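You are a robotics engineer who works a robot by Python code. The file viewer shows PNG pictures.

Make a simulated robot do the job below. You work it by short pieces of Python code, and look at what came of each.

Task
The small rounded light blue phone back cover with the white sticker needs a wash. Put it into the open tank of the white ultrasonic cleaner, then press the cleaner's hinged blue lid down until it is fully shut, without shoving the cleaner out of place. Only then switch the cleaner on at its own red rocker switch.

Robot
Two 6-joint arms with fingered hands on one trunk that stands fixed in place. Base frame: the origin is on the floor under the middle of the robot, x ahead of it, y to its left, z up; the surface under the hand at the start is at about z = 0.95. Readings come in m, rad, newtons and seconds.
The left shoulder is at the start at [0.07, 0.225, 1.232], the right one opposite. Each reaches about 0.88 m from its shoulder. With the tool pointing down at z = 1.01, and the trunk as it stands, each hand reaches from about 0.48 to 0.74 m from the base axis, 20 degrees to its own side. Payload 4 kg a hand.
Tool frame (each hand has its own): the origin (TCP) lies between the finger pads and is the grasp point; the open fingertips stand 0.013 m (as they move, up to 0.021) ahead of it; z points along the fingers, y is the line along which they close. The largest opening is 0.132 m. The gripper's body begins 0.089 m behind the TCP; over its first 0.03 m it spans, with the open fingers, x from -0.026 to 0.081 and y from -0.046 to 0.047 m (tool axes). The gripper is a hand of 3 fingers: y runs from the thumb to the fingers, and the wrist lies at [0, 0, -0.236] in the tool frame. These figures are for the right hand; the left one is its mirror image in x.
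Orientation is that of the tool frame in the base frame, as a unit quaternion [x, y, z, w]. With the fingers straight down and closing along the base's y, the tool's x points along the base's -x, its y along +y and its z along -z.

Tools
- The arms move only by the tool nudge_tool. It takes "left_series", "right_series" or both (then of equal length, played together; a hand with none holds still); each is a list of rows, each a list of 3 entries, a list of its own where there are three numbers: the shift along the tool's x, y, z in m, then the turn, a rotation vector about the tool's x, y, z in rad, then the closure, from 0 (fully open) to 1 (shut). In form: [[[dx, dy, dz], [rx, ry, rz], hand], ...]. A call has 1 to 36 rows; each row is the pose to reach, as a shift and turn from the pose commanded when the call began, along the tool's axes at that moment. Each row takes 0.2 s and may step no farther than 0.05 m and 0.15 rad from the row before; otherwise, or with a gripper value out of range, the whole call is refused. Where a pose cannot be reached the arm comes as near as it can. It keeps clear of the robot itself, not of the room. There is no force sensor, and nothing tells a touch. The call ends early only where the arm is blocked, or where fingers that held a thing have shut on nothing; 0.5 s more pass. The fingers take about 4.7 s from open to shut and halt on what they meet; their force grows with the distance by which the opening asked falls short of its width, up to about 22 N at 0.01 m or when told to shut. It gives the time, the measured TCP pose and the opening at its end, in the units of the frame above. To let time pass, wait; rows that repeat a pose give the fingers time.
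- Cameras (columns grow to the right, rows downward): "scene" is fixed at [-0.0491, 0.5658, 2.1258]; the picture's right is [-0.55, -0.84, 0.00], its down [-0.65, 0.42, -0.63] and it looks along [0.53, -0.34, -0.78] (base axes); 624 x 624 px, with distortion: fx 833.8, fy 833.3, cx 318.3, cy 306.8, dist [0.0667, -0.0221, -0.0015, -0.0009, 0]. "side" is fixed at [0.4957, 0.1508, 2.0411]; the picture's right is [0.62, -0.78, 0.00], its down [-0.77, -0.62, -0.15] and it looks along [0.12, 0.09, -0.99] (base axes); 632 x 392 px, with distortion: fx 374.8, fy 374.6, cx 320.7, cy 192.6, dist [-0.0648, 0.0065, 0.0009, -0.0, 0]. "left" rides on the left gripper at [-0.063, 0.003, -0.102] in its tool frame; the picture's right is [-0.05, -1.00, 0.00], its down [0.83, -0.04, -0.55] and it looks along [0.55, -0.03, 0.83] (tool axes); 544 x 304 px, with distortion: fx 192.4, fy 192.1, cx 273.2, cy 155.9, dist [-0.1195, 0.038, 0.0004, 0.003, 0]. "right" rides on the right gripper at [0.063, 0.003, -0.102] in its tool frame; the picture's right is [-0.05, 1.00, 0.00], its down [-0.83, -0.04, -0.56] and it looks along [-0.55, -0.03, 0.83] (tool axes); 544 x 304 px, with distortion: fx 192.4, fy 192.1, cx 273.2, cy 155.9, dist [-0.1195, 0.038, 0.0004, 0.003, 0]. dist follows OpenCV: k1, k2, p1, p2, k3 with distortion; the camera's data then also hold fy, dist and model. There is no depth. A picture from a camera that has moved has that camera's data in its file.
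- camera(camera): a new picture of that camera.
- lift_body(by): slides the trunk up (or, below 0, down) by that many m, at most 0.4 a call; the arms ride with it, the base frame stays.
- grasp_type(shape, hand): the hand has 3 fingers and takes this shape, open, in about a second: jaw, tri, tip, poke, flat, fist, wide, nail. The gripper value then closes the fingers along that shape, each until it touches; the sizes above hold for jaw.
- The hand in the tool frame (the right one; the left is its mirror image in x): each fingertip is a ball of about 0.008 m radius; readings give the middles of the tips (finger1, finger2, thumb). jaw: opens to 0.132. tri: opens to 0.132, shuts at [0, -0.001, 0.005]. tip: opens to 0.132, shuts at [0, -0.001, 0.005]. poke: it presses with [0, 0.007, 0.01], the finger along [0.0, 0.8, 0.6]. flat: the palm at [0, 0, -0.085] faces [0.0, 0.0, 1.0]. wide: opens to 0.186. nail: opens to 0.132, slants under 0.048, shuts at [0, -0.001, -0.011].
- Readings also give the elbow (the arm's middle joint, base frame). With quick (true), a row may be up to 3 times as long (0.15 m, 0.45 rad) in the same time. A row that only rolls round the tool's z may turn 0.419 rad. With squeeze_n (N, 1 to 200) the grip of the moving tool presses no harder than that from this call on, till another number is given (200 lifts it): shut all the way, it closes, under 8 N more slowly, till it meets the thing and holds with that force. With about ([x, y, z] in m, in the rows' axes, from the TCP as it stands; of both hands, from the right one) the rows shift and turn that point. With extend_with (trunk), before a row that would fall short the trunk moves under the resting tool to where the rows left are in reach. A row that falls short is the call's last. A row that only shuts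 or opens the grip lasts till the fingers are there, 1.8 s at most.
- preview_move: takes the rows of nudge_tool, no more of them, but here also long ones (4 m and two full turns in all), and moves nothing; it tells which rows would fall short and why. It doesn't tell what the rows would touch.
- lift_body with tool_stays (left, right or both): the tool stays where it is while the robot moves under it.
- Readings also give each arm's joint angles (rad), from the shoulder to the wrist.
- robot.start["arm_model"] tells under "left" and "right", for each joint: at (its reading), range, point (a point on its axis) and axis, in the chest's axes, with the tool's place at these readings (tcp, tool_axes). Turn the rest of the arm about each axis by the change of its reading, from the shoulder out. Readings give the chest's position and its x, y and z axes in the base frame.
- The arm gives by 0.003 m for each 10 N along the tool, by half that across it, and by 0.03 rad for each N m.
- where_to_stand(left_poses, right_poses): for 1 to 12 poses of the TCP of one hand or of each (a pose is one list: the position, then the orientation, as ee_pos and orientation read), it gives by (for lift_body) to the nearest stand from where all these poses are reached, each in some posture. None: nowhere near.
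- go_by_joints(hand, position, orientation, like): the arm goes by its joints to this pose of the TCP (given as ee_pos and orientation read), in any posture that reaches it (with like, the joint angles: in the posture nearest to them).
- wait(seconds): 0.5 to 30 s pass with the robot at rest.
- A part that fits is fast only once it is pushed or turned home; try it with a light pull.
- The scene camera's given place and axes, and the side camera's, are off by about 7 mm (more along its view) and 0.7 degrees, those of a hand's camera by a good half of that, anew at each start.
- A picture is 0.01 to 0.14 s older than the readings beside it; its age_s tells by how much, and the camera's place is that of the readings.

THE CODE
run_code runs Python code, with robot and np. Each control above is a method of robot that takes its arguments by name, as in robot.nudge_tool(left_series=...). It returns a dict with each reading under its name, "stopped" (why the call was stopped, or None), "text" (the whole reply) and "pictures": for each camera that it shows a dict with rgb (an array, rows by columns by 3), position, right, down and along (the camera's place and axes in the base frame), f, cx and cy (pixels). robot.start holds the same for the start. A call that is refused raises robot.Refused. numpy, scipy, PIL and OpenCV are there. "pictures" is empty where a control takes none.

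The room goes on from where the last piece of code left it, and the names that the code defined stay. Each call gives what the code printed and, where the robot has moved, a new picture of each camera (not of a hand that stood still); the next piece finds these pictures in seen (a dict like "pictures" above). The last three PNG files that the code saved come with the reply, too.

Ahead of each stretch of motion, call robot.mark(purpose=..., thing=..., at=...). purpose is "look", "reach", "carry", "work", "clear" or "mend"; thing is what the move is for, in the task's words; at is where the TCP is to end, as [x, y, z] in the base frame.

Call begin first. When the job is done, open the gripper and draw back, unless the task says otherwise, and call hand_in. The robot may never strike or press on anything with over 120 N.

Request:
begin()

```text
The code runs in /workdir/runs/start0.
time_s: 0.0
left_ee_pos: [0.5467, 0.2256, 1.2383]
left_orientation: [0.0, 1.0, 0.0, 0.0]
left_finger_gap: 0.1321
left_shape: jaw
left_fingertips: [[-0.0119, 0.074, 0.0055], [0.0117, 0.0733, 0.005], [-0.0001, -0.0743, 0.0042]]
left_joint angles: [2.81, 0.0, 0.0, 1.463, 0.0, -1.33, 1.571]
left_elbow: [0.2067, 0.2249, 1.5261]
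right_ee_pos: [0.5474, -0.2247, 1.2404]
right_orientation: [0.0, 1.0, 0.0, 0.0]
right_finger_gap: 0.132
right_shape: jaw
right_fingertips: [[0.0117, 0.0747, 0.0051], [-0.0125, 0.0737, 0.0048], [0.0, -0.0743, 0.0032]]
right_joint angles: [2.812, 0.0, 0.0, 1.461, 0.0, -1.333, -1.571]
right_elbow: [0.2019, -0.2246, 1.5284]
trunk travel left (down, up): [-0.765, 0.075]
chest position: [0.0233, -0.0002, 1.231]
chest axes: [[0.9998, 0.0, -0.0191], [0.0, 1.0, 0.0], [0.0191, 0.0, 0.9998]]
at 0 s; pictures: scene, right, left, side
```

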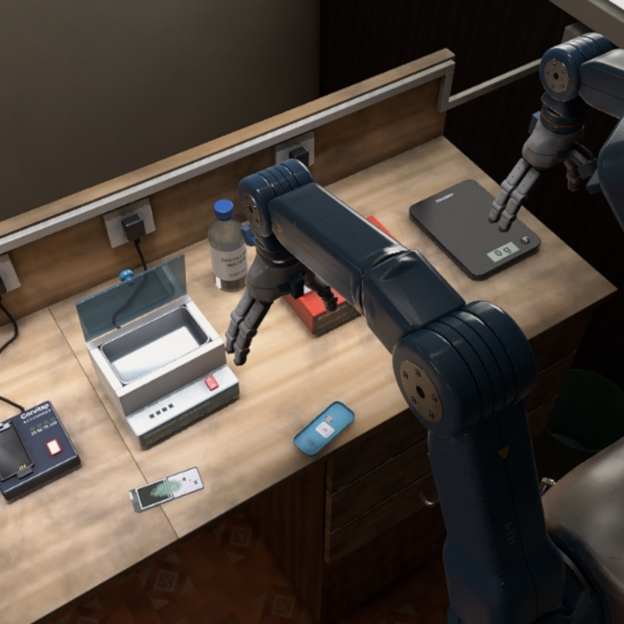

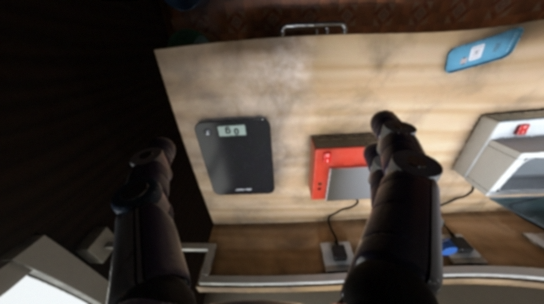

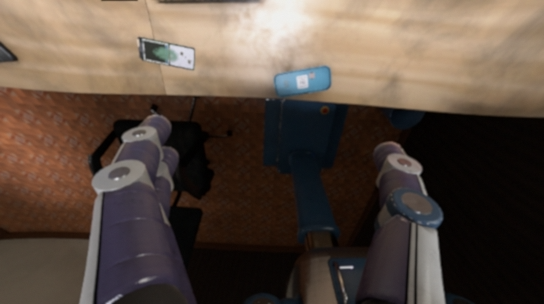

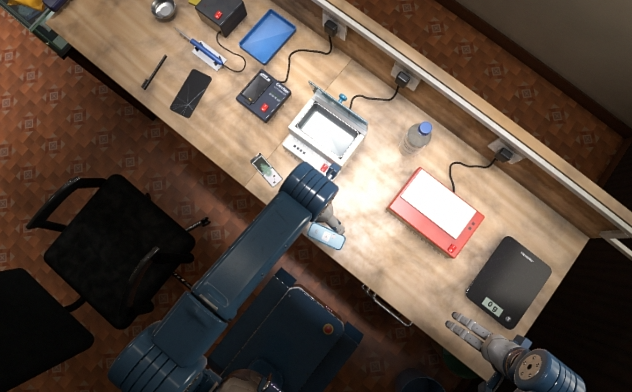

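```python
import cv2, json
from PIL import Image
S=robot.start
print(S.keys())
for k,p in S['pictures'].items():
    print(k,{a:(b if a!='rgb' else b.shape) for a,b in p.items()})
print(S['arm_model'])
def crop(p,box,name,s=6):
    im=p['rgb'] if isinstance(p,dict) else p
    x0,y0,x1,y1=box
    c=cv2.resize(np.ascontiguousarray(im[y0:y1,x0:x1]),None,fx=s,fy=s,interpolation=cv2.INTER_CUBIC)
    Image.fromarray(c).save(name)
P=S['pictures']
crop(P['scene'],(60,240,260,460),'a.png',5)
crop(P['scene'],(270,380,380,480),'b.png',8)
crop(P['side'],(260,70,390,260),'c.png',6)
```

```text
dict_keys(['stopped', 'text', 'time_s', 'left_ee_pos', 'left_orientation', 'left_finger_gap', 'left_shape', 'left_fingertips', 'left_joint angles', 'left_elbow', 'right_ee_pos', 'right_orientation', 'right_finger_gap', 'right_shape', 'right_fingertips', 'right_joint angles', 'right_elbow', 'trunk travel left (down, up)', 'chest position', 'chest axes', 'pictures', 'arm_model'])
scene {'position': array([-0.0491,  0.5658,  2.1258]), 'right': array([-0.5453, -0.8383,  0.    ]), 'down': array([-0.6499,  0.4227, -0.6316]), 'along': array([ 0.5295, -0.3444, -0.7753]), 'f': 833.8, 'cx': 318.3, 'cy': 306.8, 'fy': 833.3, 'dist': array([ 0.0667, -0.0221, -0.0015, -0.0009,  0.    ]), 'model': 'radial', 'age_s': 0.125, 'rgb': (624, 624, 3)}
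right {'position': array([ 0.4864, -0.2215,  1.3414]), 'right': array([5.310e-02, 9.985e-01, 3.000e-04]), 'down': array([ 0.8316, -0.0444,  0.5536]), 'along': array([ 0.5529, -0.0292, -0.8328]), 'f': 192.4, 'cx': 273.2, 'cy': 155.9, 'fy': 192.1, 'dist': array([-0.1195,  0.038 ,  0.0004,  0.003 ,  0.    ]), 'model': 'radial', 'age_s': 0.107, 'rgb': (304, 544, 3)}
left {'position': array([0.611 , 0.2283, 1.343 ]), 'right': array([ 5.070e-02, -9.988e-01, -5.000e-04]), 'down': array([-0.8307, -0.0424,  0.555 ]), 'along': array([-0.5544, -0.0276, -0.8318]), 'f': 192.4, 'cx': 273.2, 'cy': 155.9, 'fy': 192.1, 'dist': array([-0.1195,  0.038 ,  0.0004,  0.003 ,  0.    ]), 'model': 'radial', 'age_s': 0.102, 'rgb': (304, 544, 3)}
side {'position': array([0.4957, 0.1508, 2.0411]), 'right': array([ 0.6225, -0.7827,  0.    ]), 'down': array([-0.7741, -0.6157, -0.1475]), 'along': array([ 0.1154,  0.0918, -0.9891]), 'f': 374.8, 'cx': 320.7, 'cy': 192.6, 'fy': 374.6, 'dist': array([-0.0648,  0.0065,  0.0009, -0.    ,  0.    ]), 'model': 'radial', 'age_s': 0.128, 'rgb': (392, 632, 3)}
{'left': {'at': [2.8105, 0.0, 0.0, 1.46328, 0.0, -1.32942, 1.5708], 'range': [[-1.15192, 2.96706], [-0.40143, 2.56563], [0.0, 0.0], [0.03491, 2.51327], [-2.86234, 2.86234], [-2.00713, 2.00713], [-3.00197, 3.00197]], 'point': [[0.0464, 0.155, 0.0013], [0.0464, 0.225, 0.0013], [0.0761, 0.225, 0.0934], [0.1739, 0.225, 0.2991], [0.2795, 0.225, 0.3079], [0.4909, 0.225, 0.2641], [0.4929, 0.225, 0.2091]], 'axis': [[0.0, -1.0, 0.0], [-0.9517, 0.0, 0.3069], [0.0, 0.0, 0.0], [0.0, 1.0, -0.0001], [-0.9792, 0.0, 0.203], [0.0, -1.0, 0.0], [-0.0369, 0.0, 0.9993]], 'slides': [False, False, False, False, False, False, False], 'tcp': [0.4996, 0.225, 0.0279], 'tool_axes': [[-0.9993, 0.0, -0.0369], [0.0, 1.0, 0.0], [0.0369, 0.0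, -0.9993]]}, 'right': {'at': [2.81103, 0.0, 0.0, 1.46049, 0.0, -1.33273, -1.5708], 'range': [[-1.15192, 2.96706], [-0.40143, 2.56563], [0.0, 0.0], [0.03491, 2.51327], [-2.86234, 2.86234], [-2.00713, 2.00713], [-3.00197, 3.00197]], 'point': [[0.0464, -0.155, 0.0013], [0.0464, -0.225, 0.0013], [0.076, -0.225, 0.0935], [0.1738, -0.225, 0.2992], [0.2793, -0.225, 0.3083], [0.4908, -0.225, 0.2651], [0.4929, -0.225, 0.2102]], 'axis': [[0.0, -1.0, 0.0], [0.9519, 0.0, -0.3064], [0.0, 0.0, 0.0], [0.0, 1.0, 0.0001], [0.9798, 0.0, -0.1999], [0.0, -1.0, 0.0], [0.0369, 0.0, -0.9993]], 'slides': [False, False, False, False, False, False, False], 'tcp': [0.4995, -0.225, 0.029], 'tool_axes': [[-0.9993, 0.0, -0.0369], [0.0, 1.0, 0.0], [0.0369, 0.0, -0.9993]]}}
at 0 s; pictures: a.png, b.png, c.png
```

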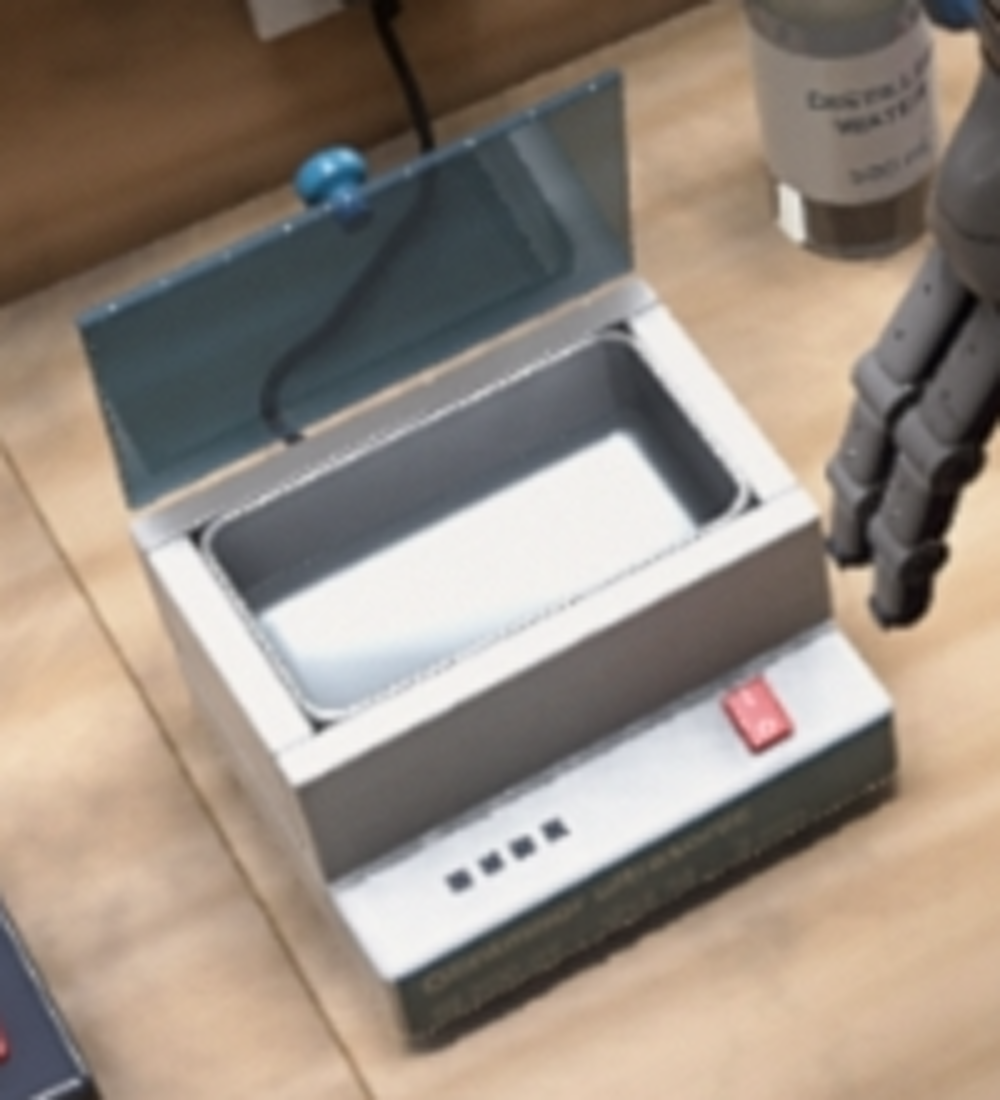

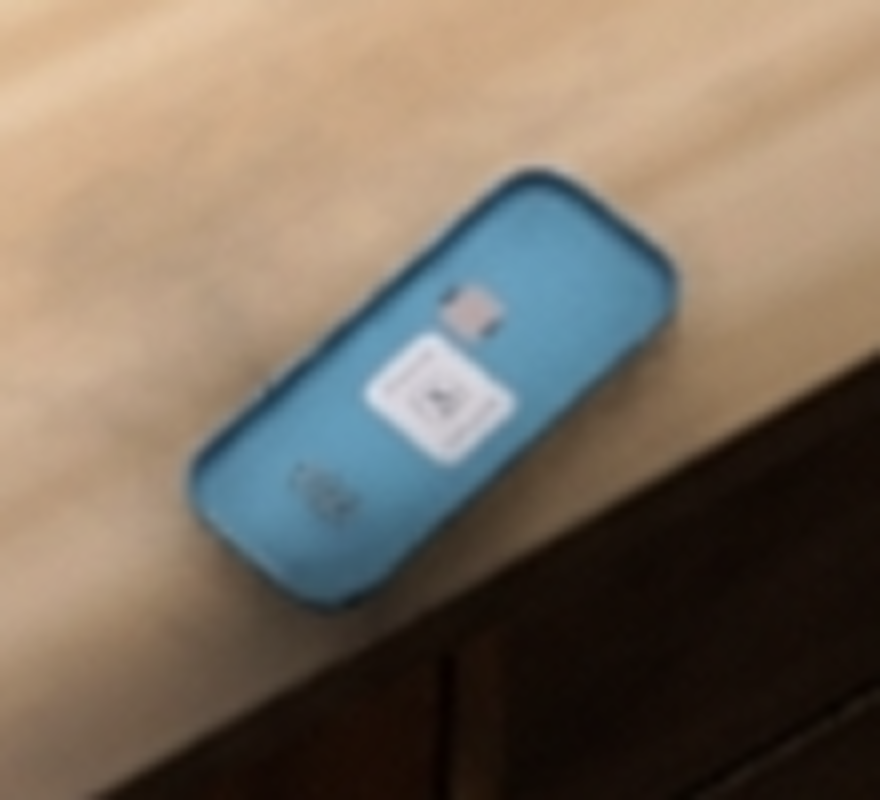

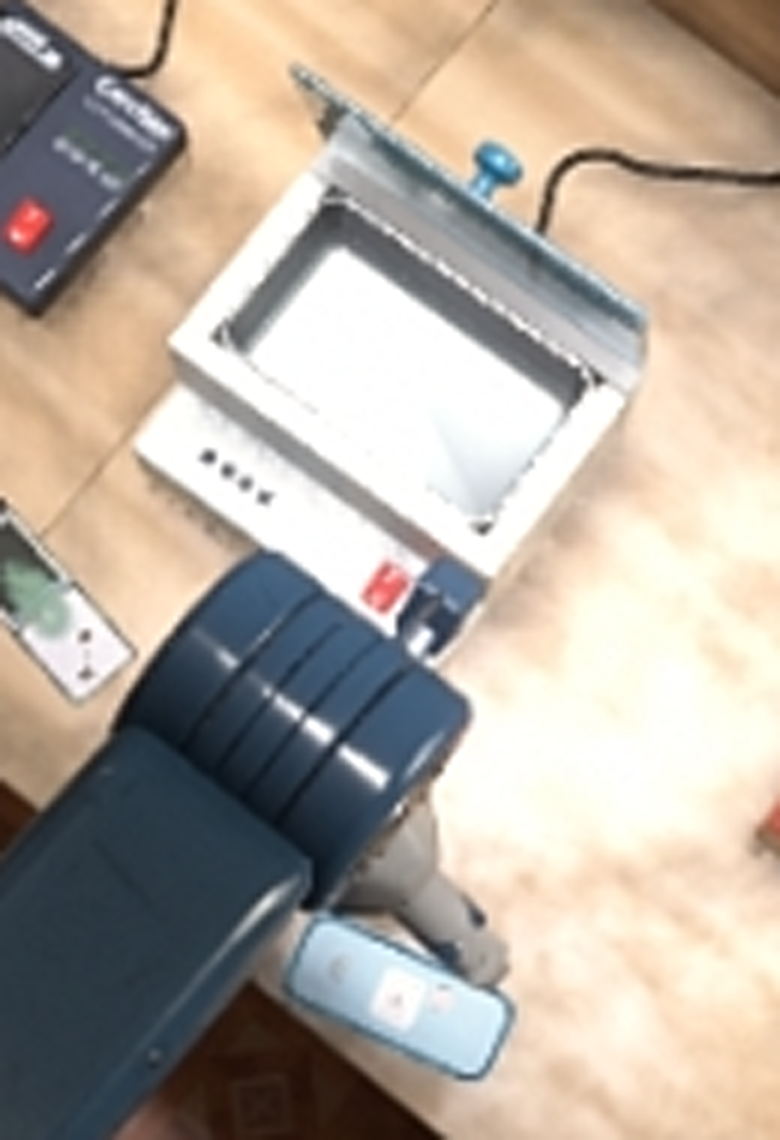

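```python
from scipy.spatial.transform import Rotation as Rot
def Kd(p):
    return np.array([[p['f'],0,p['cx']],[0,p['fy'],p['cy']],[0,0,1.]]), np.array(p['dist'],float)
def Rc(p):
    M=np.array([p['right'],p['down'],p['along']],float).T
    U,_,Vt=np.linalg.svd(M); return U@Vt
def ray(p,uv):
    K,d=Kd(p)
    x=cv2.undistortPointsIter(np.array([[uv]],float),K,d,None,None,(3,100,1e-9))[0,0]
    v=Rc(p)@np.array([x[0],x[1],1]); return np.array(p['position'],float),v/np.linalg.norm(v)
def onz(p,uv,z):
    o,v=ray(p,uv); return o+v*(z-o[2])/v[2]
def proj(p,X):
    K,d=Kd(p); X=np.atleast_2d(np.array(X,float))
    Xc=(X-np.array(p['position']))@Rc(p)
    return cv2.projectPoints(Xc,np.zeros(3),np.zeros(3),K,d)[0][:,0]
def tri(obs):
    A=np.zeros((3,3));b=np.zeros(3);R=[]
    for p,uv in obs:
        o,v=ray(p,uv);M=np.eye(3)-np.outer(v,v);A+=M;b+=M@o;R.append((o,M))
    X=np.linalg.solve(A,b); return X,[round(float(np.linalg.norm(M@(X-o))),4) for o,M in R]
def uc(box,s,xy): return (box[0]+(xy[0]+.5)/s-.5, box[1]+(xy[1]+.5)/s-.5)
np.set_printoptions(precision=4,suppress=True)
A=lambda x,y:uc((60,240),5,(x,y)); B=lambda x,y:uc((270,380),8,(x,y)); C=lambda x,y:uc((260,70),6,(x,y))
pts={'knob':(A(331,176),C(498,162)),'lidTL':(A(80,322),C(293,70)),'lidTR':(A(620,72),C(647,320)),
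'topFL':(A(297,785),C(170,345)),'topFR':(A(820,515),C(487,577)),
'tankBL':(A(193,531),C(330,190)),'tankBR':(A(628,320),C(604,378)),'tankFL':(A(316,731),C(212,340)),'tankFR':(A(762,502),C(484,533)),
'switch':(A(757,712),C(385,587)),'led1':(A(459,881),C(208,457)),'led4':(A(555,829),C(265,497)),'panelFL':(A(395,980),C(135,447)),
'sticker':(B(440,400),C(396,999))}
for k,(a,c) in pts.items(): print(k,*tri([(P['scene'],a),(P['side'],c)]))
crop(P['left'],(250,40,360,120),'a.png',9)
crop(P['right'],(424,10,544,260),'b.png',5)
crop(P['side'],(295,210,360,260),'c.png',14)
```

```text
knob [0.8273 0.3455 1.1525] [0.0045, 0.0045]
lidTL [0.8017 0.4345 1.1661] [0.005, 0.005]
lidTR [0.8072 0.254  1.1645] [0.005, 0.005]
topFL [0.7033 0.4338 1.0428] [0.0058, 0.0058]
topFR [0.7071 0.2506 1.0437] [0.0049, 0.0049]
tankBL [0.8073 0.4219 1.0467] [0.0056, 0.0056]
tankBR [0.8144 0.2655 1.0432] [0.004, 0.004]
tankFL [0.7174 0.4204 1.0434] [0.0063, 0.0063]
tankFR [0.7222 0.264  1.0436] [0.0045, 0.0045]
switch [0.6841 0.2911 0.9915] [0.0055, 0.0055]
led1 [0.6825 0.3994 0.9852] [0.0056, 0.0056]
led4 [0.6842 0.3652 0.9843] [0.0054, 0.0054]
panelFL [0.665  0.4314 0.9792] [0.0051, 0.0051]
sticker [0.5359 0.1663 0.9368] [0.0056, 0.0056]
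at 0 s; pictures: a.png, b.png, c.png
```

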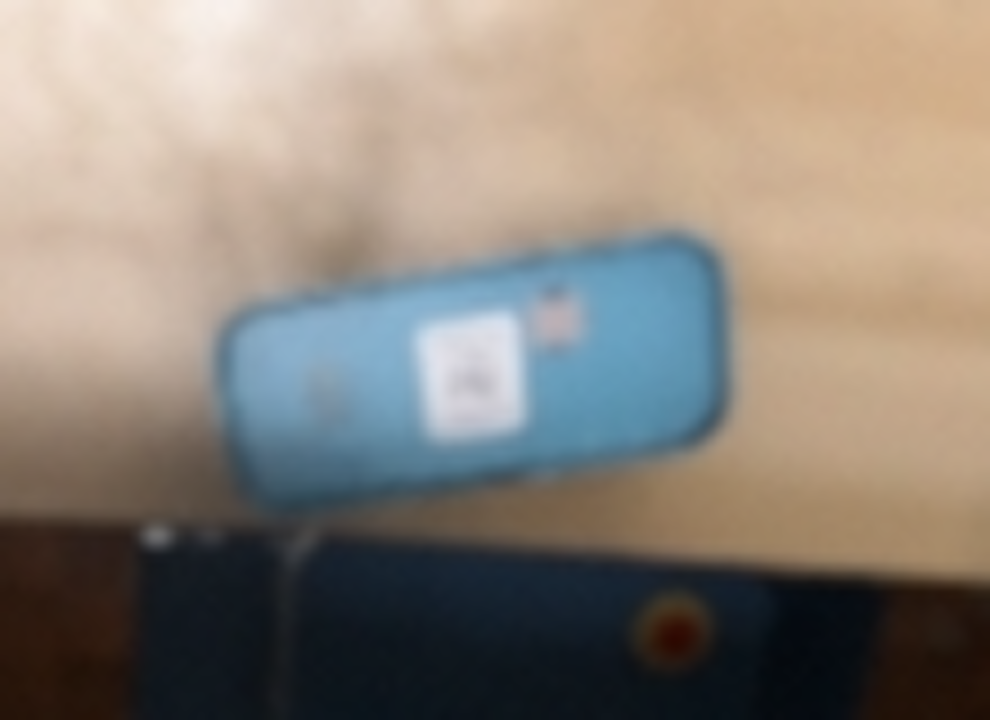

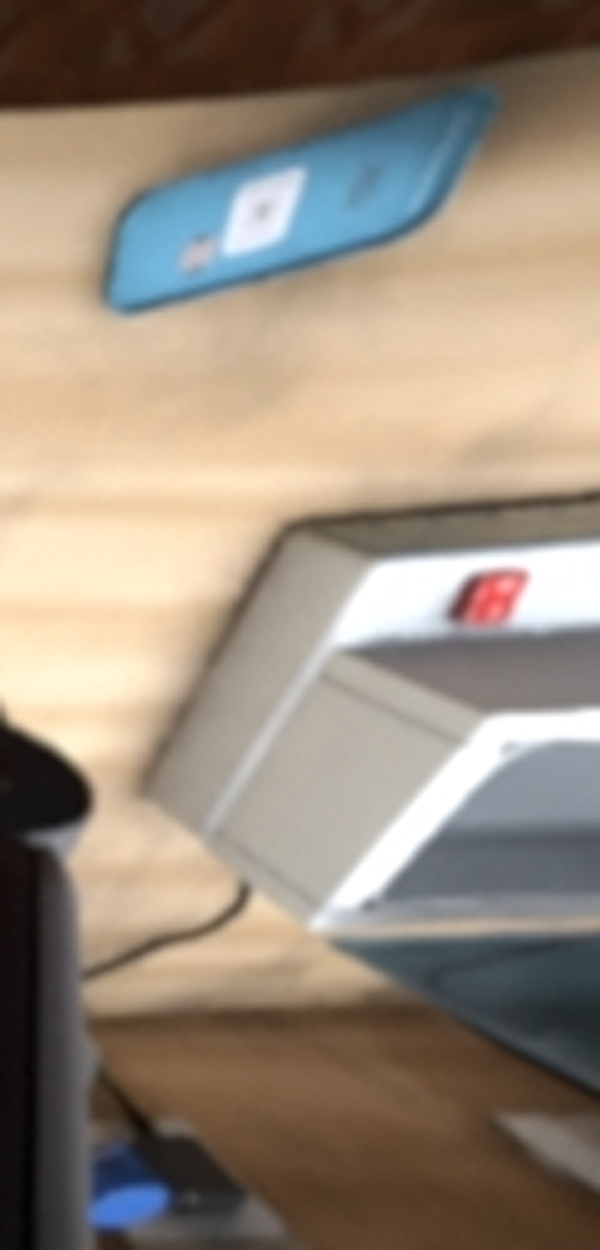

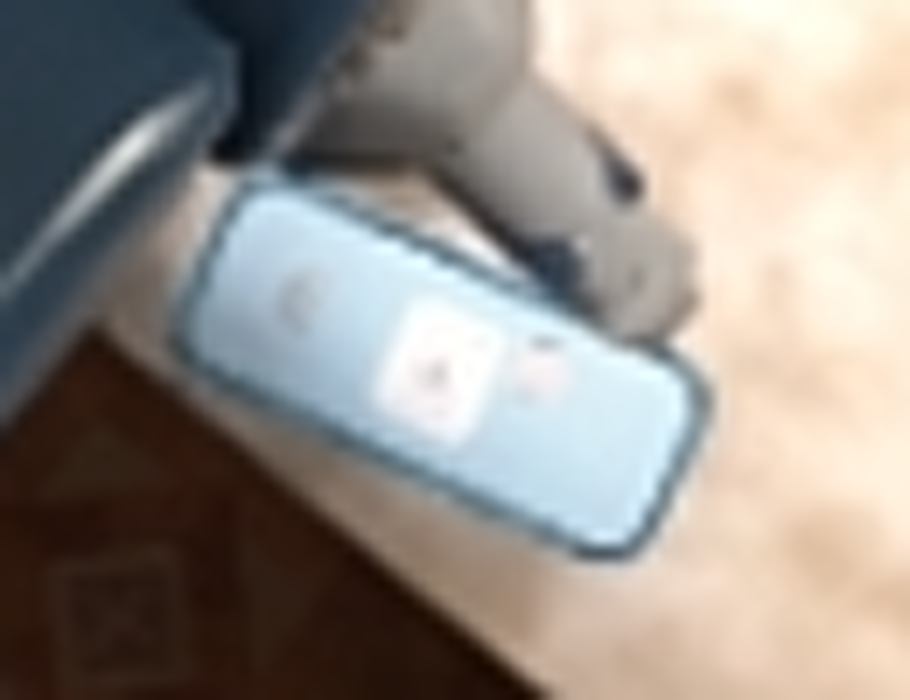

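```python
crop(P['scene'],(400,120,624,320),'a.png',5)
crop(P['right'],(140,20,400,270),'b.png',4)
crop(P['side'],(380,110,600,392),'c.png',4)
```

```text
at 0 s; pictures: a.png, b.png, c.png
```

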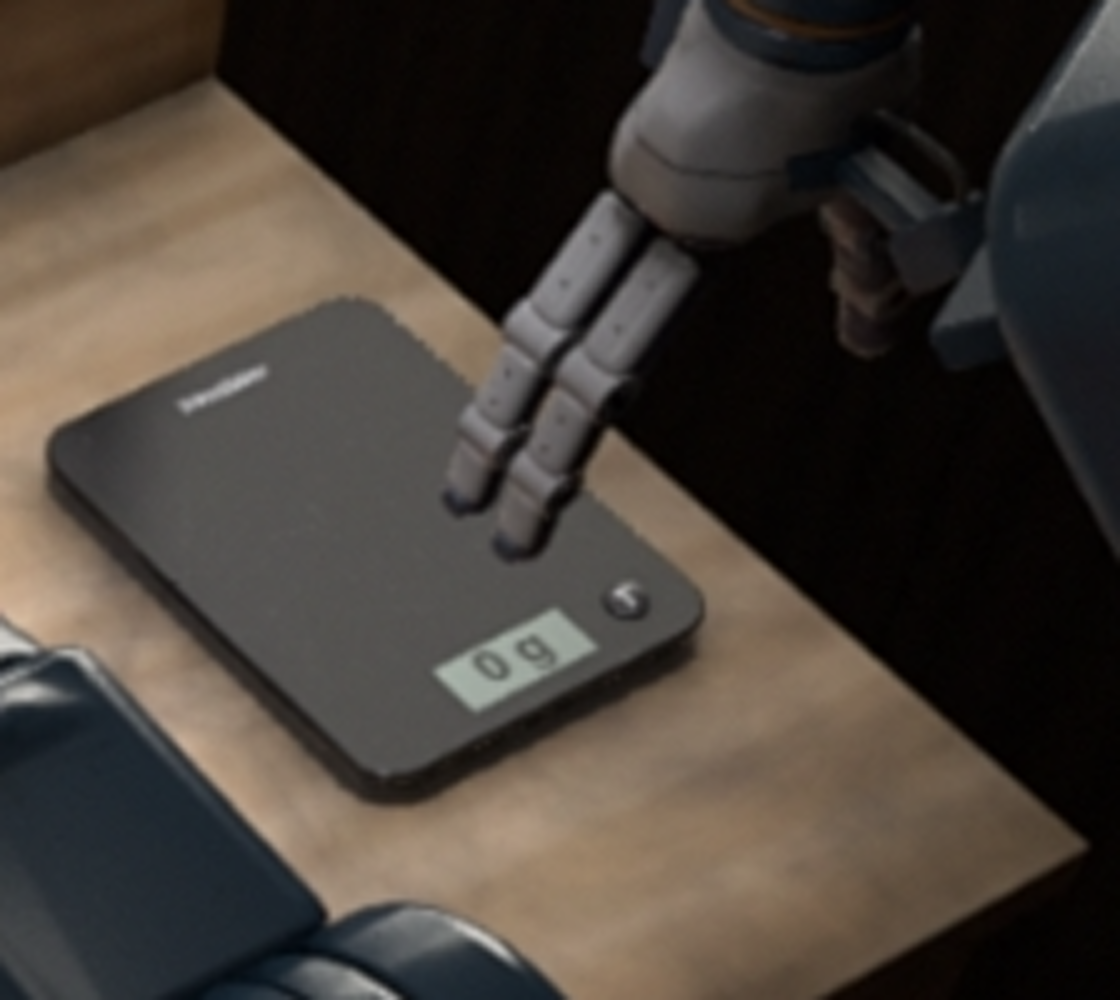

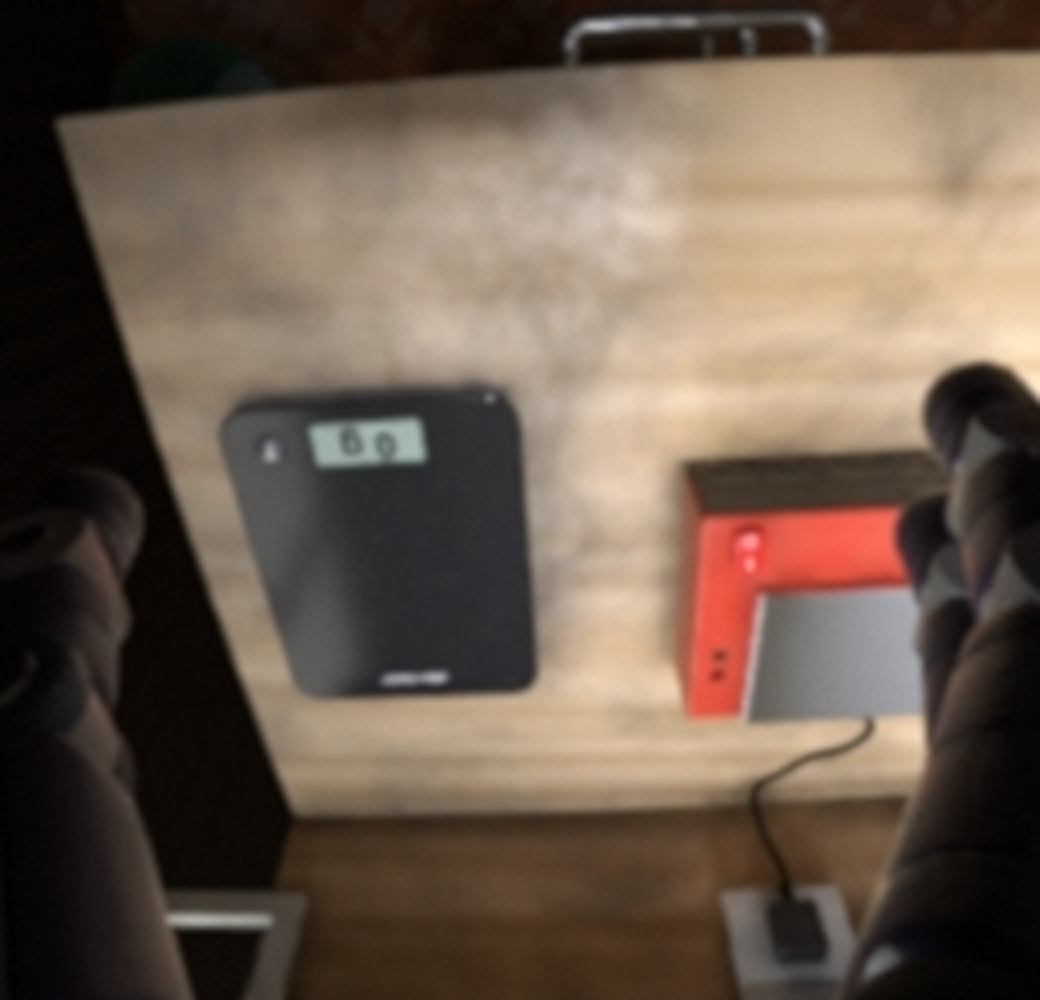

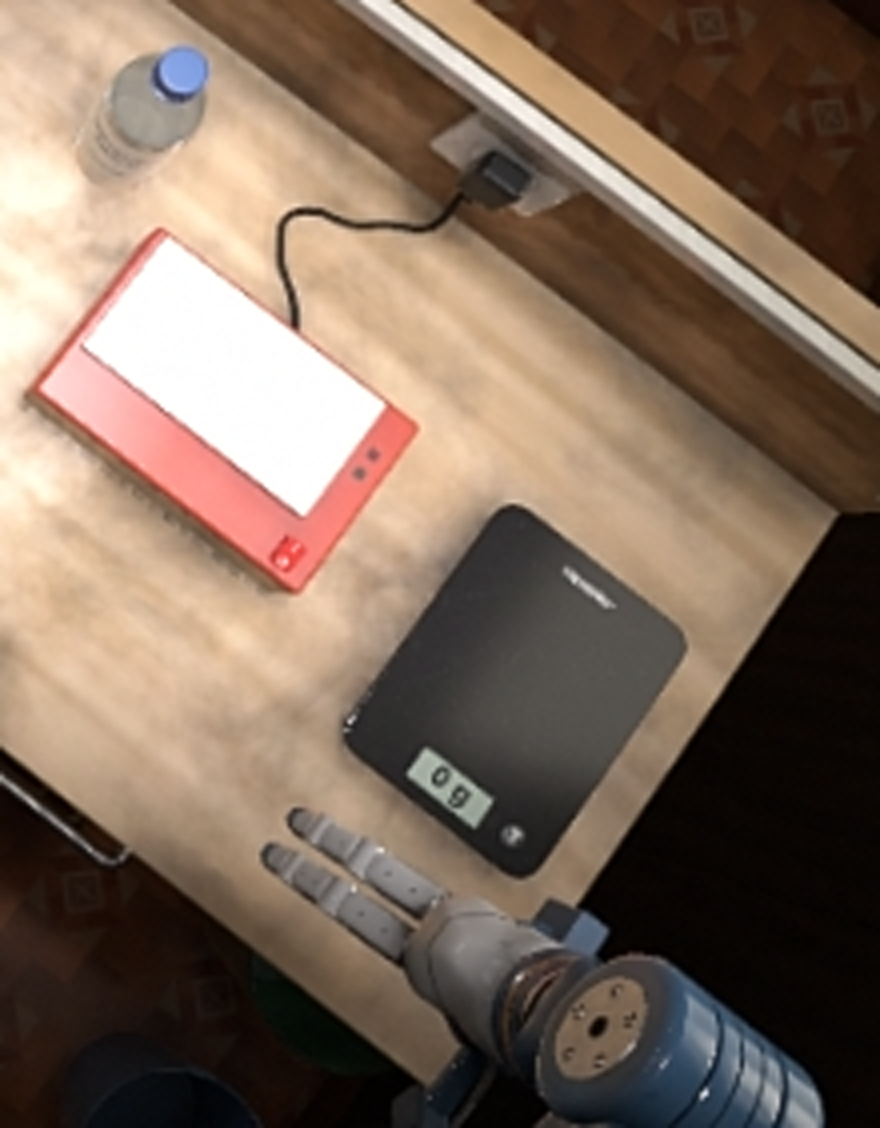

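```python
crop(P['scene'],(110,440,230,560),'a.png',8)
crop(P['left'],(110,0,230,120),'b.png',8)
crop(P['side'],(225,135,305,215),'c.png',12)
```

```text
at 0 s; pictures: a.png, b.png, c.png
```

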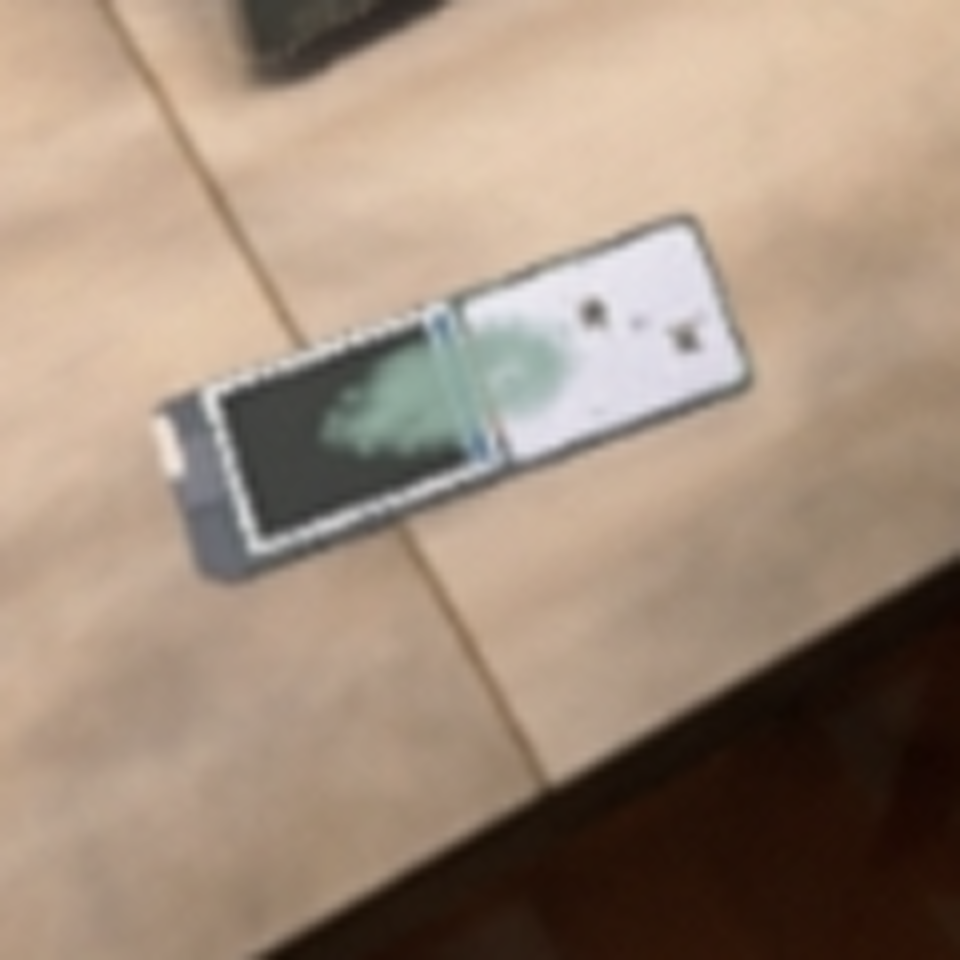

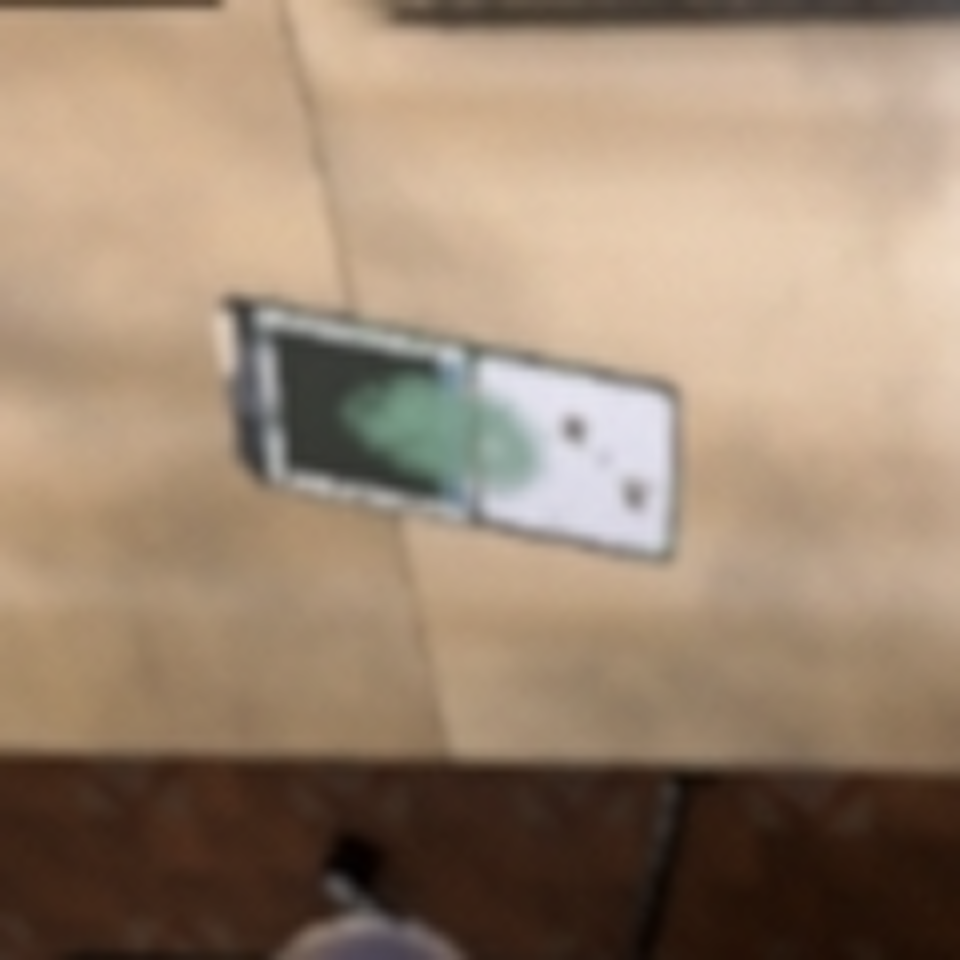

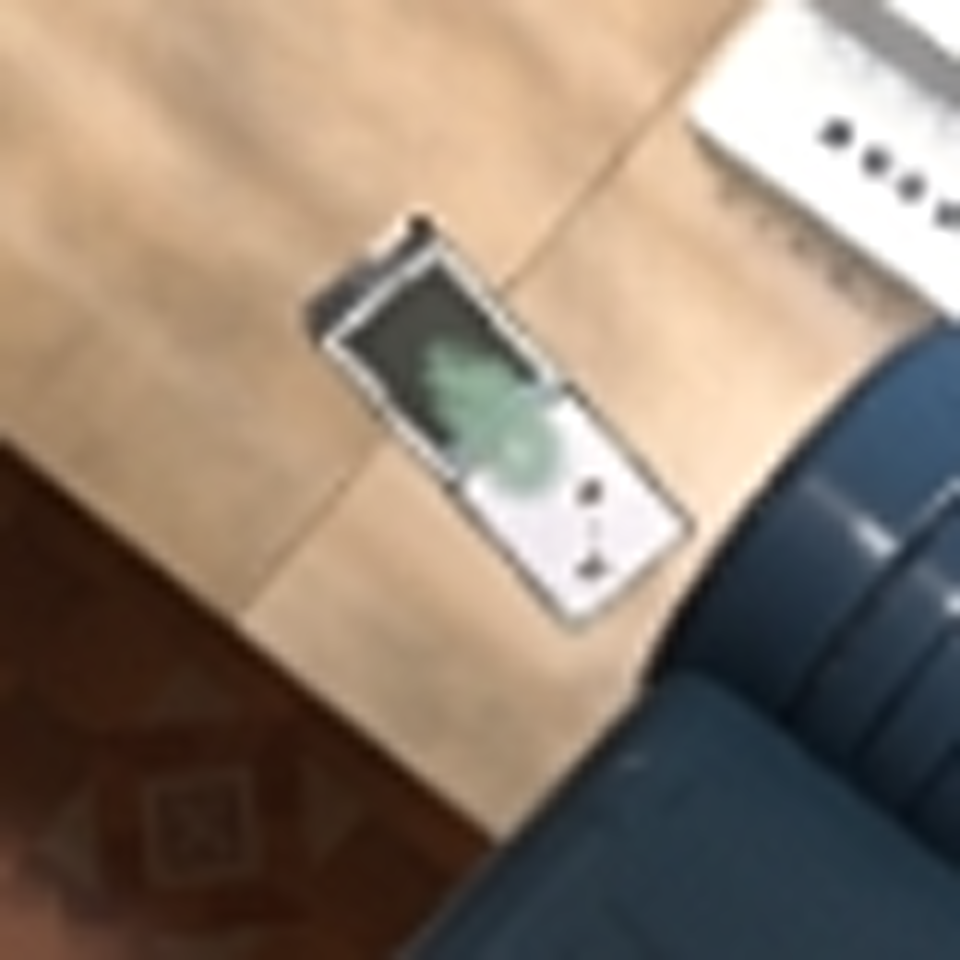

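```python
from scipy.optimize import least_squares
PIC={'scene0':('scene',P['scene']),'side0':('side',P['side']),'left0':('left',P['left']),'right0':('right',P['right'])}
OBS=[] # (point, pic, uv, sigma)
def ob(pt,pic,uv,s=0.5): OBS.append((pt,pic,uv,s))
for k,(a,c) in pts.items():
    ob(k,'scene0',a,.7); 
    if k!='sticker': ob(k,'side0',c,.7)
sc1=lambda x,y:uc((400,120),5,(x,y)); r1=lambda x,y:uc((140,20),4,(x,y)); si1=lambda x,y:uc((380,110),4,(x,y))
sc2=lambda x,y:uc((110,440),8,(x,y)); l2=lambda x,y:uc((110,0),8,(x,y)); si2=lambda x,y:uc((225,135),12,(x,y))
l3=lambda x,y:uc((250,40),9,(x,y)); r3=lambda x,y:uc((424,10),5,(x,y)); si3=lambda x,y:uc((295,210),14,(x,y))
ob('sticker','side0',si3(437,373),.3);ob('sticker','left0',l3(472,377),.3);ob('sticker','right0',r3(264,211),.3)
ob('st2','scene0',B(472,312));ob('st2','side0',si3(541,371));ob('st2','left0',l3(557,320));ob('st2','right0',r3(199,254))
ob('switch','right0',r3(495,597),.8); ob('topFR','right0',r3(485,713),.7); ob('tankFR','right0',r3(500,747),1); ob('tankBR','right0',r3(358,910),1)
for n,a,b,c in [('dot1',(593,314),(573,429),(590,492)),('dot2',(684,338),(634,494),(591,568)),('seam',(551,790),(452,762),(243,617))]:
    ob(n,'scene0',sc2(*a),.3);ob(n,'left0',l2(*b),.3);ob(n,'side0',si2(*c),.3)
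for n,a,b,c in [('d1',(433,672),(427,463),(425,746)),('d2',(557,608),(318,467),(495,799)),('d3',(598,647),(308,424),(476,828)),('d4',(474,713),(422,417),(406,773)),('T',(626,598),(269,449),(513,835)),('logo',(224,388),(415,679),(589,587)),('tabBR',(216,77),(294,817),(837,513)),('tabFR',(1088,846),(55,121),None),('hp1',None,(719,656),(360,472)),('hp2',None,(716,675),(373,455))]:
    if a: ob(n,'scene0',sc1(*a))
    ob(n,'right0',r1(*b))
    if c: ob(n,'side0',si1(*c))
KNOWN={}
def tipsW(r,h):
    R=Rot.from_quat(r[h+'_orientation']); return np.array(r[h+'_ee_pos'])+R.apply(np.array(r[h+'_fingertips']))
tr=tipsW(S,'right'); tl=tipsW(S,'left')
print(tr,tl)
KNOWN['rf1']=tr[0];KNOWN['rf2']=tr[1];KNOWN['lf1']=tl[0];KNOWN['lf2']=tl[1]
ob('rf1','scene0',sc1(517,537),1.2);ob('rf2','scene0',sc1(465,493),1.2);ob('rf1','side0',si1(276,857),1);ob('rf2','side0',si1(302,822),1)
ob('lf1','scene0',A(853,543),1.2);ob('lf2','scene0',A(898,603),1.2)
CAMS=['scene','side','left','right']
CAL={c:np.zeros(6) for c in CAMS}
def fix(p,c,cal=None):
    d=(cal or CAL)[c]; R=Rc(p); q=dict(p)
    q['position']=np.array(p['position'])+R@d[:3]
    R2=R@Rot.from_rotvec(d[3:]).as_matrix(); q['right'],q['down'],q['along']=R2.T
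    return q
TABLE=['seam','tabBR','tabFR']
def BA(show=True):
    global PT,CAL,ZT
    names=sorted({o[0] for o in OBS if o[0] not in KNOWN})
    X0=[tri([(fix(PIC[o[1]][1],PIC[o[1]][0]),o[2]) for o in OBS if o[0]==n])[0] for n in names]
    hp=[k for k in PIC if PIC[k][0] in('left','right')]
    x0=np.r_[np.concatenate([CAL[c] for c in CAMS]),0.95,np.zeros(6*len(hp)),np.ravel(X0)]
    n0=25+6*len(hp)
    def un(x):
        cal={c:x[6*i:6*i+6] for i,c in enumerate(CAMS)}
        X=dict(zip(names,x[n0:].reshape(-1,3)));X.update(KNOWN);return cal,X
    def f(x,det=False):
        cal,X=un(x); r=[];D=[]
        for k,(c,p) in PIC.items():
            oo=[o for o in OBS if o[1]==k]
            if not oo: continue
            cc=dict(cal)
            if k in hp: i=hp.index(k); cc[c]=cal[c]+x[25+6*i:31+6*i]
            q=fix(p,c,cc)
            e=proj(q,[X[o[0]] for o in oo])-np.array([o[2] for o in oo])
            r.append((e/np.array([o[3] for o in oo])[:,None]).ravel())
            D+= [(o[0],k,ee) for o,ee in zip(oo,e)]
        if det: return D
        for c in CAMS:
            s=1 if c in('scene','side') else .55
            r.append(cal[c]/(s*np.array([.004,.004,.007,.007,.007,.007])))
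        r.append((x[25:n0].reshape(-1,6)/np.array([.0005]*3+[.002]*3)).ravel())
        r.append([(X[n][2]-x[24])/.0007 for n in TABLE]); r.append([(x[24]-.95)/.006])
        return np.concatenate(r)
    s=least_squares(f,x0,loss='soft_l1',f_scale=2,x_scale=.005)
    CAL,PT=un(s.x);ZT=s.x[24]
    if show:
        print('cost',s.cost,'table',ZT)
        for c in CAMS: print(c,CAL[c])
        for n in names: print(n,PT[n])
        print([(a,b,np.round(e,1)) for a,b,e in f(s.x,True) if np.linalg.norm(e)>1])
BA()
```

```text
[[ 0.5357 -0.15    1.2353]
 [ 0.5599 -0.151   1.2356]
 [ 0.5474 -0.299   1.2372]] [[0.5586 0.2996 1.2328]
 [0.535  0.2989 1.2333]
 [0.5468 0.1513 1.2341]]
cost 16.209001759262005 table 0.9473505037614052
scene [ 0.0045 -0.0006  0.0033 -0.0008  0.0024 -0.0085]
side [-0.0011 -0.0009  0.0014 -0.001  -0.0064 -0.0007]
left [ 0.0001  0.0001  0.0051 -0.0004  0.0007  0.0008]
right [-0.0003  0.0008 -0.0027 -0.     -0.0003  0.002 ]
T [ 0.6642 -0.3772  0.9684]
d1 [ 0.6757 -0.2909  0.9684]
d2 [ 0.6765 -0.353   0.9667]
d3 [ 0.6521 -0.3535  0.9658]
d4 [ 0.6511 -0.2909  0.9671]
dot1 [0.5714 0.3987 0.9509]
dot2 [0.5572 0.3862 0.951 ]
hp1 [ 0.7912 -0.1305  1.0095]
hp2 [ 0.8066 -0.131   1.0092]
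knob [0.8158 0.3453 1.1609]
led1 [0.6716 0.398  0.9972]
led4 [0.6732 0.3642 0.9965]
lidTL [0.7907 0.4332 1.1738]
lidTR [0.7964 0.2551 1.1733]
logo [ 0.8406 -0.3219  0.966 ]
panelFL [0.6538 0.4293 0.9912]
seam [0.491  0.448  0.9473]
st2 [0.5409 0.1507 0.951 ]
sticker [0.5272 0.1675 0.9508]
switch [0.6735 0.2912 1.0034]
tabBR [ 1.0104 -0.4528  0.9475]
tabFR [ 0.4914 -0.4525  0.9473]
tankBL [0.7952 0.4208 1.0569]
tankBR [0.8017 0.2661 1.0552]
tankFL [0.7068 0.4192 1.0539]
tankFR [0.7124 0.264  1.0534]
topFL [0.6926 0.4322 1.0533]
topFR [0.698  0.2506 1.052 ]
[('rf2', 'scene0', array([ 0.5, -1.1]))]
at 0 s; pictures: none, as the robot has not moved
```

```python
def rect(p,c,ctr,z,half=.08,n=500):
    q=fix(p,c)
    u=np.linspace(half,-half,n)
    Xg,Yg=np.meshgrid(ctr[0]+u,ctr[1]+u,indexing='ij')
    uv=proj(q,np.c_[Xg.ravel(),Yg.ravel(),np.full(n*n,z)]).reshape(n,n,2).astype(np.float32)
    im=cv2.remap(np.ascontiguousarray(p['rgb']),uv[...,0],uv[...,1],cv2.INTER_CUBIC)
    ov=im.copy()
    for g in np.arange(-20,21)*.01:
        if abs(g)<=half:
            i=int(round((half-g)/(2*half)*(n-1))); col=(255,0,0) if abs(g)<1e-6 else (0,255,0)
            cv2.line(ov,(i,0),(i,n),col,1);cv2.line(ov,(0,i),(n,i),col,1)
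    return cv2.addWeighted(im,.75,ov,.25,0)
ims=[rect(P[c],c,(.527,.167),.955) for c in CAMS]
Image.fromarray(np.vstack([np.hstack(ims[:2]),np.hstack(ims[2:])])).save('a.png')
for im,c in zip(ims,CAMS):
    f=im.astype(float); m=((f[...,2]-f[...,0])>0).astype(np.uint8)
    m=cv2.morphologyEx(m,cv2.MORPH_CLOSE,np.ones((5,5)))
    cs,_=cv2.findContours(m,cv2.RETR_EXTERNAL,cv2.CHAIN_APPROX_NONE)
    cs=[k for k in cs if cv2.pointPolygonTest(k,(250,250),False)>0]
    if cs:
        (cx,cy),(w,h),a=cv2.minAreaRect(cs[0]); s=.16/499
        print(c,.527+.08-cy*s,.167+.08-cx*s,w*s,h*s,a)
ims=[rect(P[c],c,(.75,.34),1.054,.13,600) for c in ['scene','side']]
Image.fromarray(np.hstack(ims)).save('b.png')
a=cv2.resize(P['scene']['rgb'][365:400,195:230],None,fx=14,fy=14,interpolation=cv2.INTER_CUBIC)
b=cv2.resize(P['side']['rgb'][150:185,307:342],None,fx=14,fy=14,interpolation=cv2.INTER_CUBIC)
c=cv2.resize(P['right']['rgb'][112:147,505:540],None,fx=14,fy=14,interpolation=cv2.INTER_CUBIC)
Image.fromarray(np.hstack([a,b,c])).save('c.png')
```

```text
scene 0.5290221497682865 0.16793718687374748 0.049197447629634274 0.11130332931487977 76.37300109863281
side 0.5270000097851953 0.17918437852267033 0.13563124295465934 0.15999998042960922 0.0
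left 0.504074167866984 0.16235071118800098 0.15070138323522045 0.1141482770227956 -0.0
right 0.5282991265734593 0.16721451105335672 0.0497824066100952 0.11506352548847697 76.52423858642578
at 0 s; pictures: a.png, b.png, c.png
```

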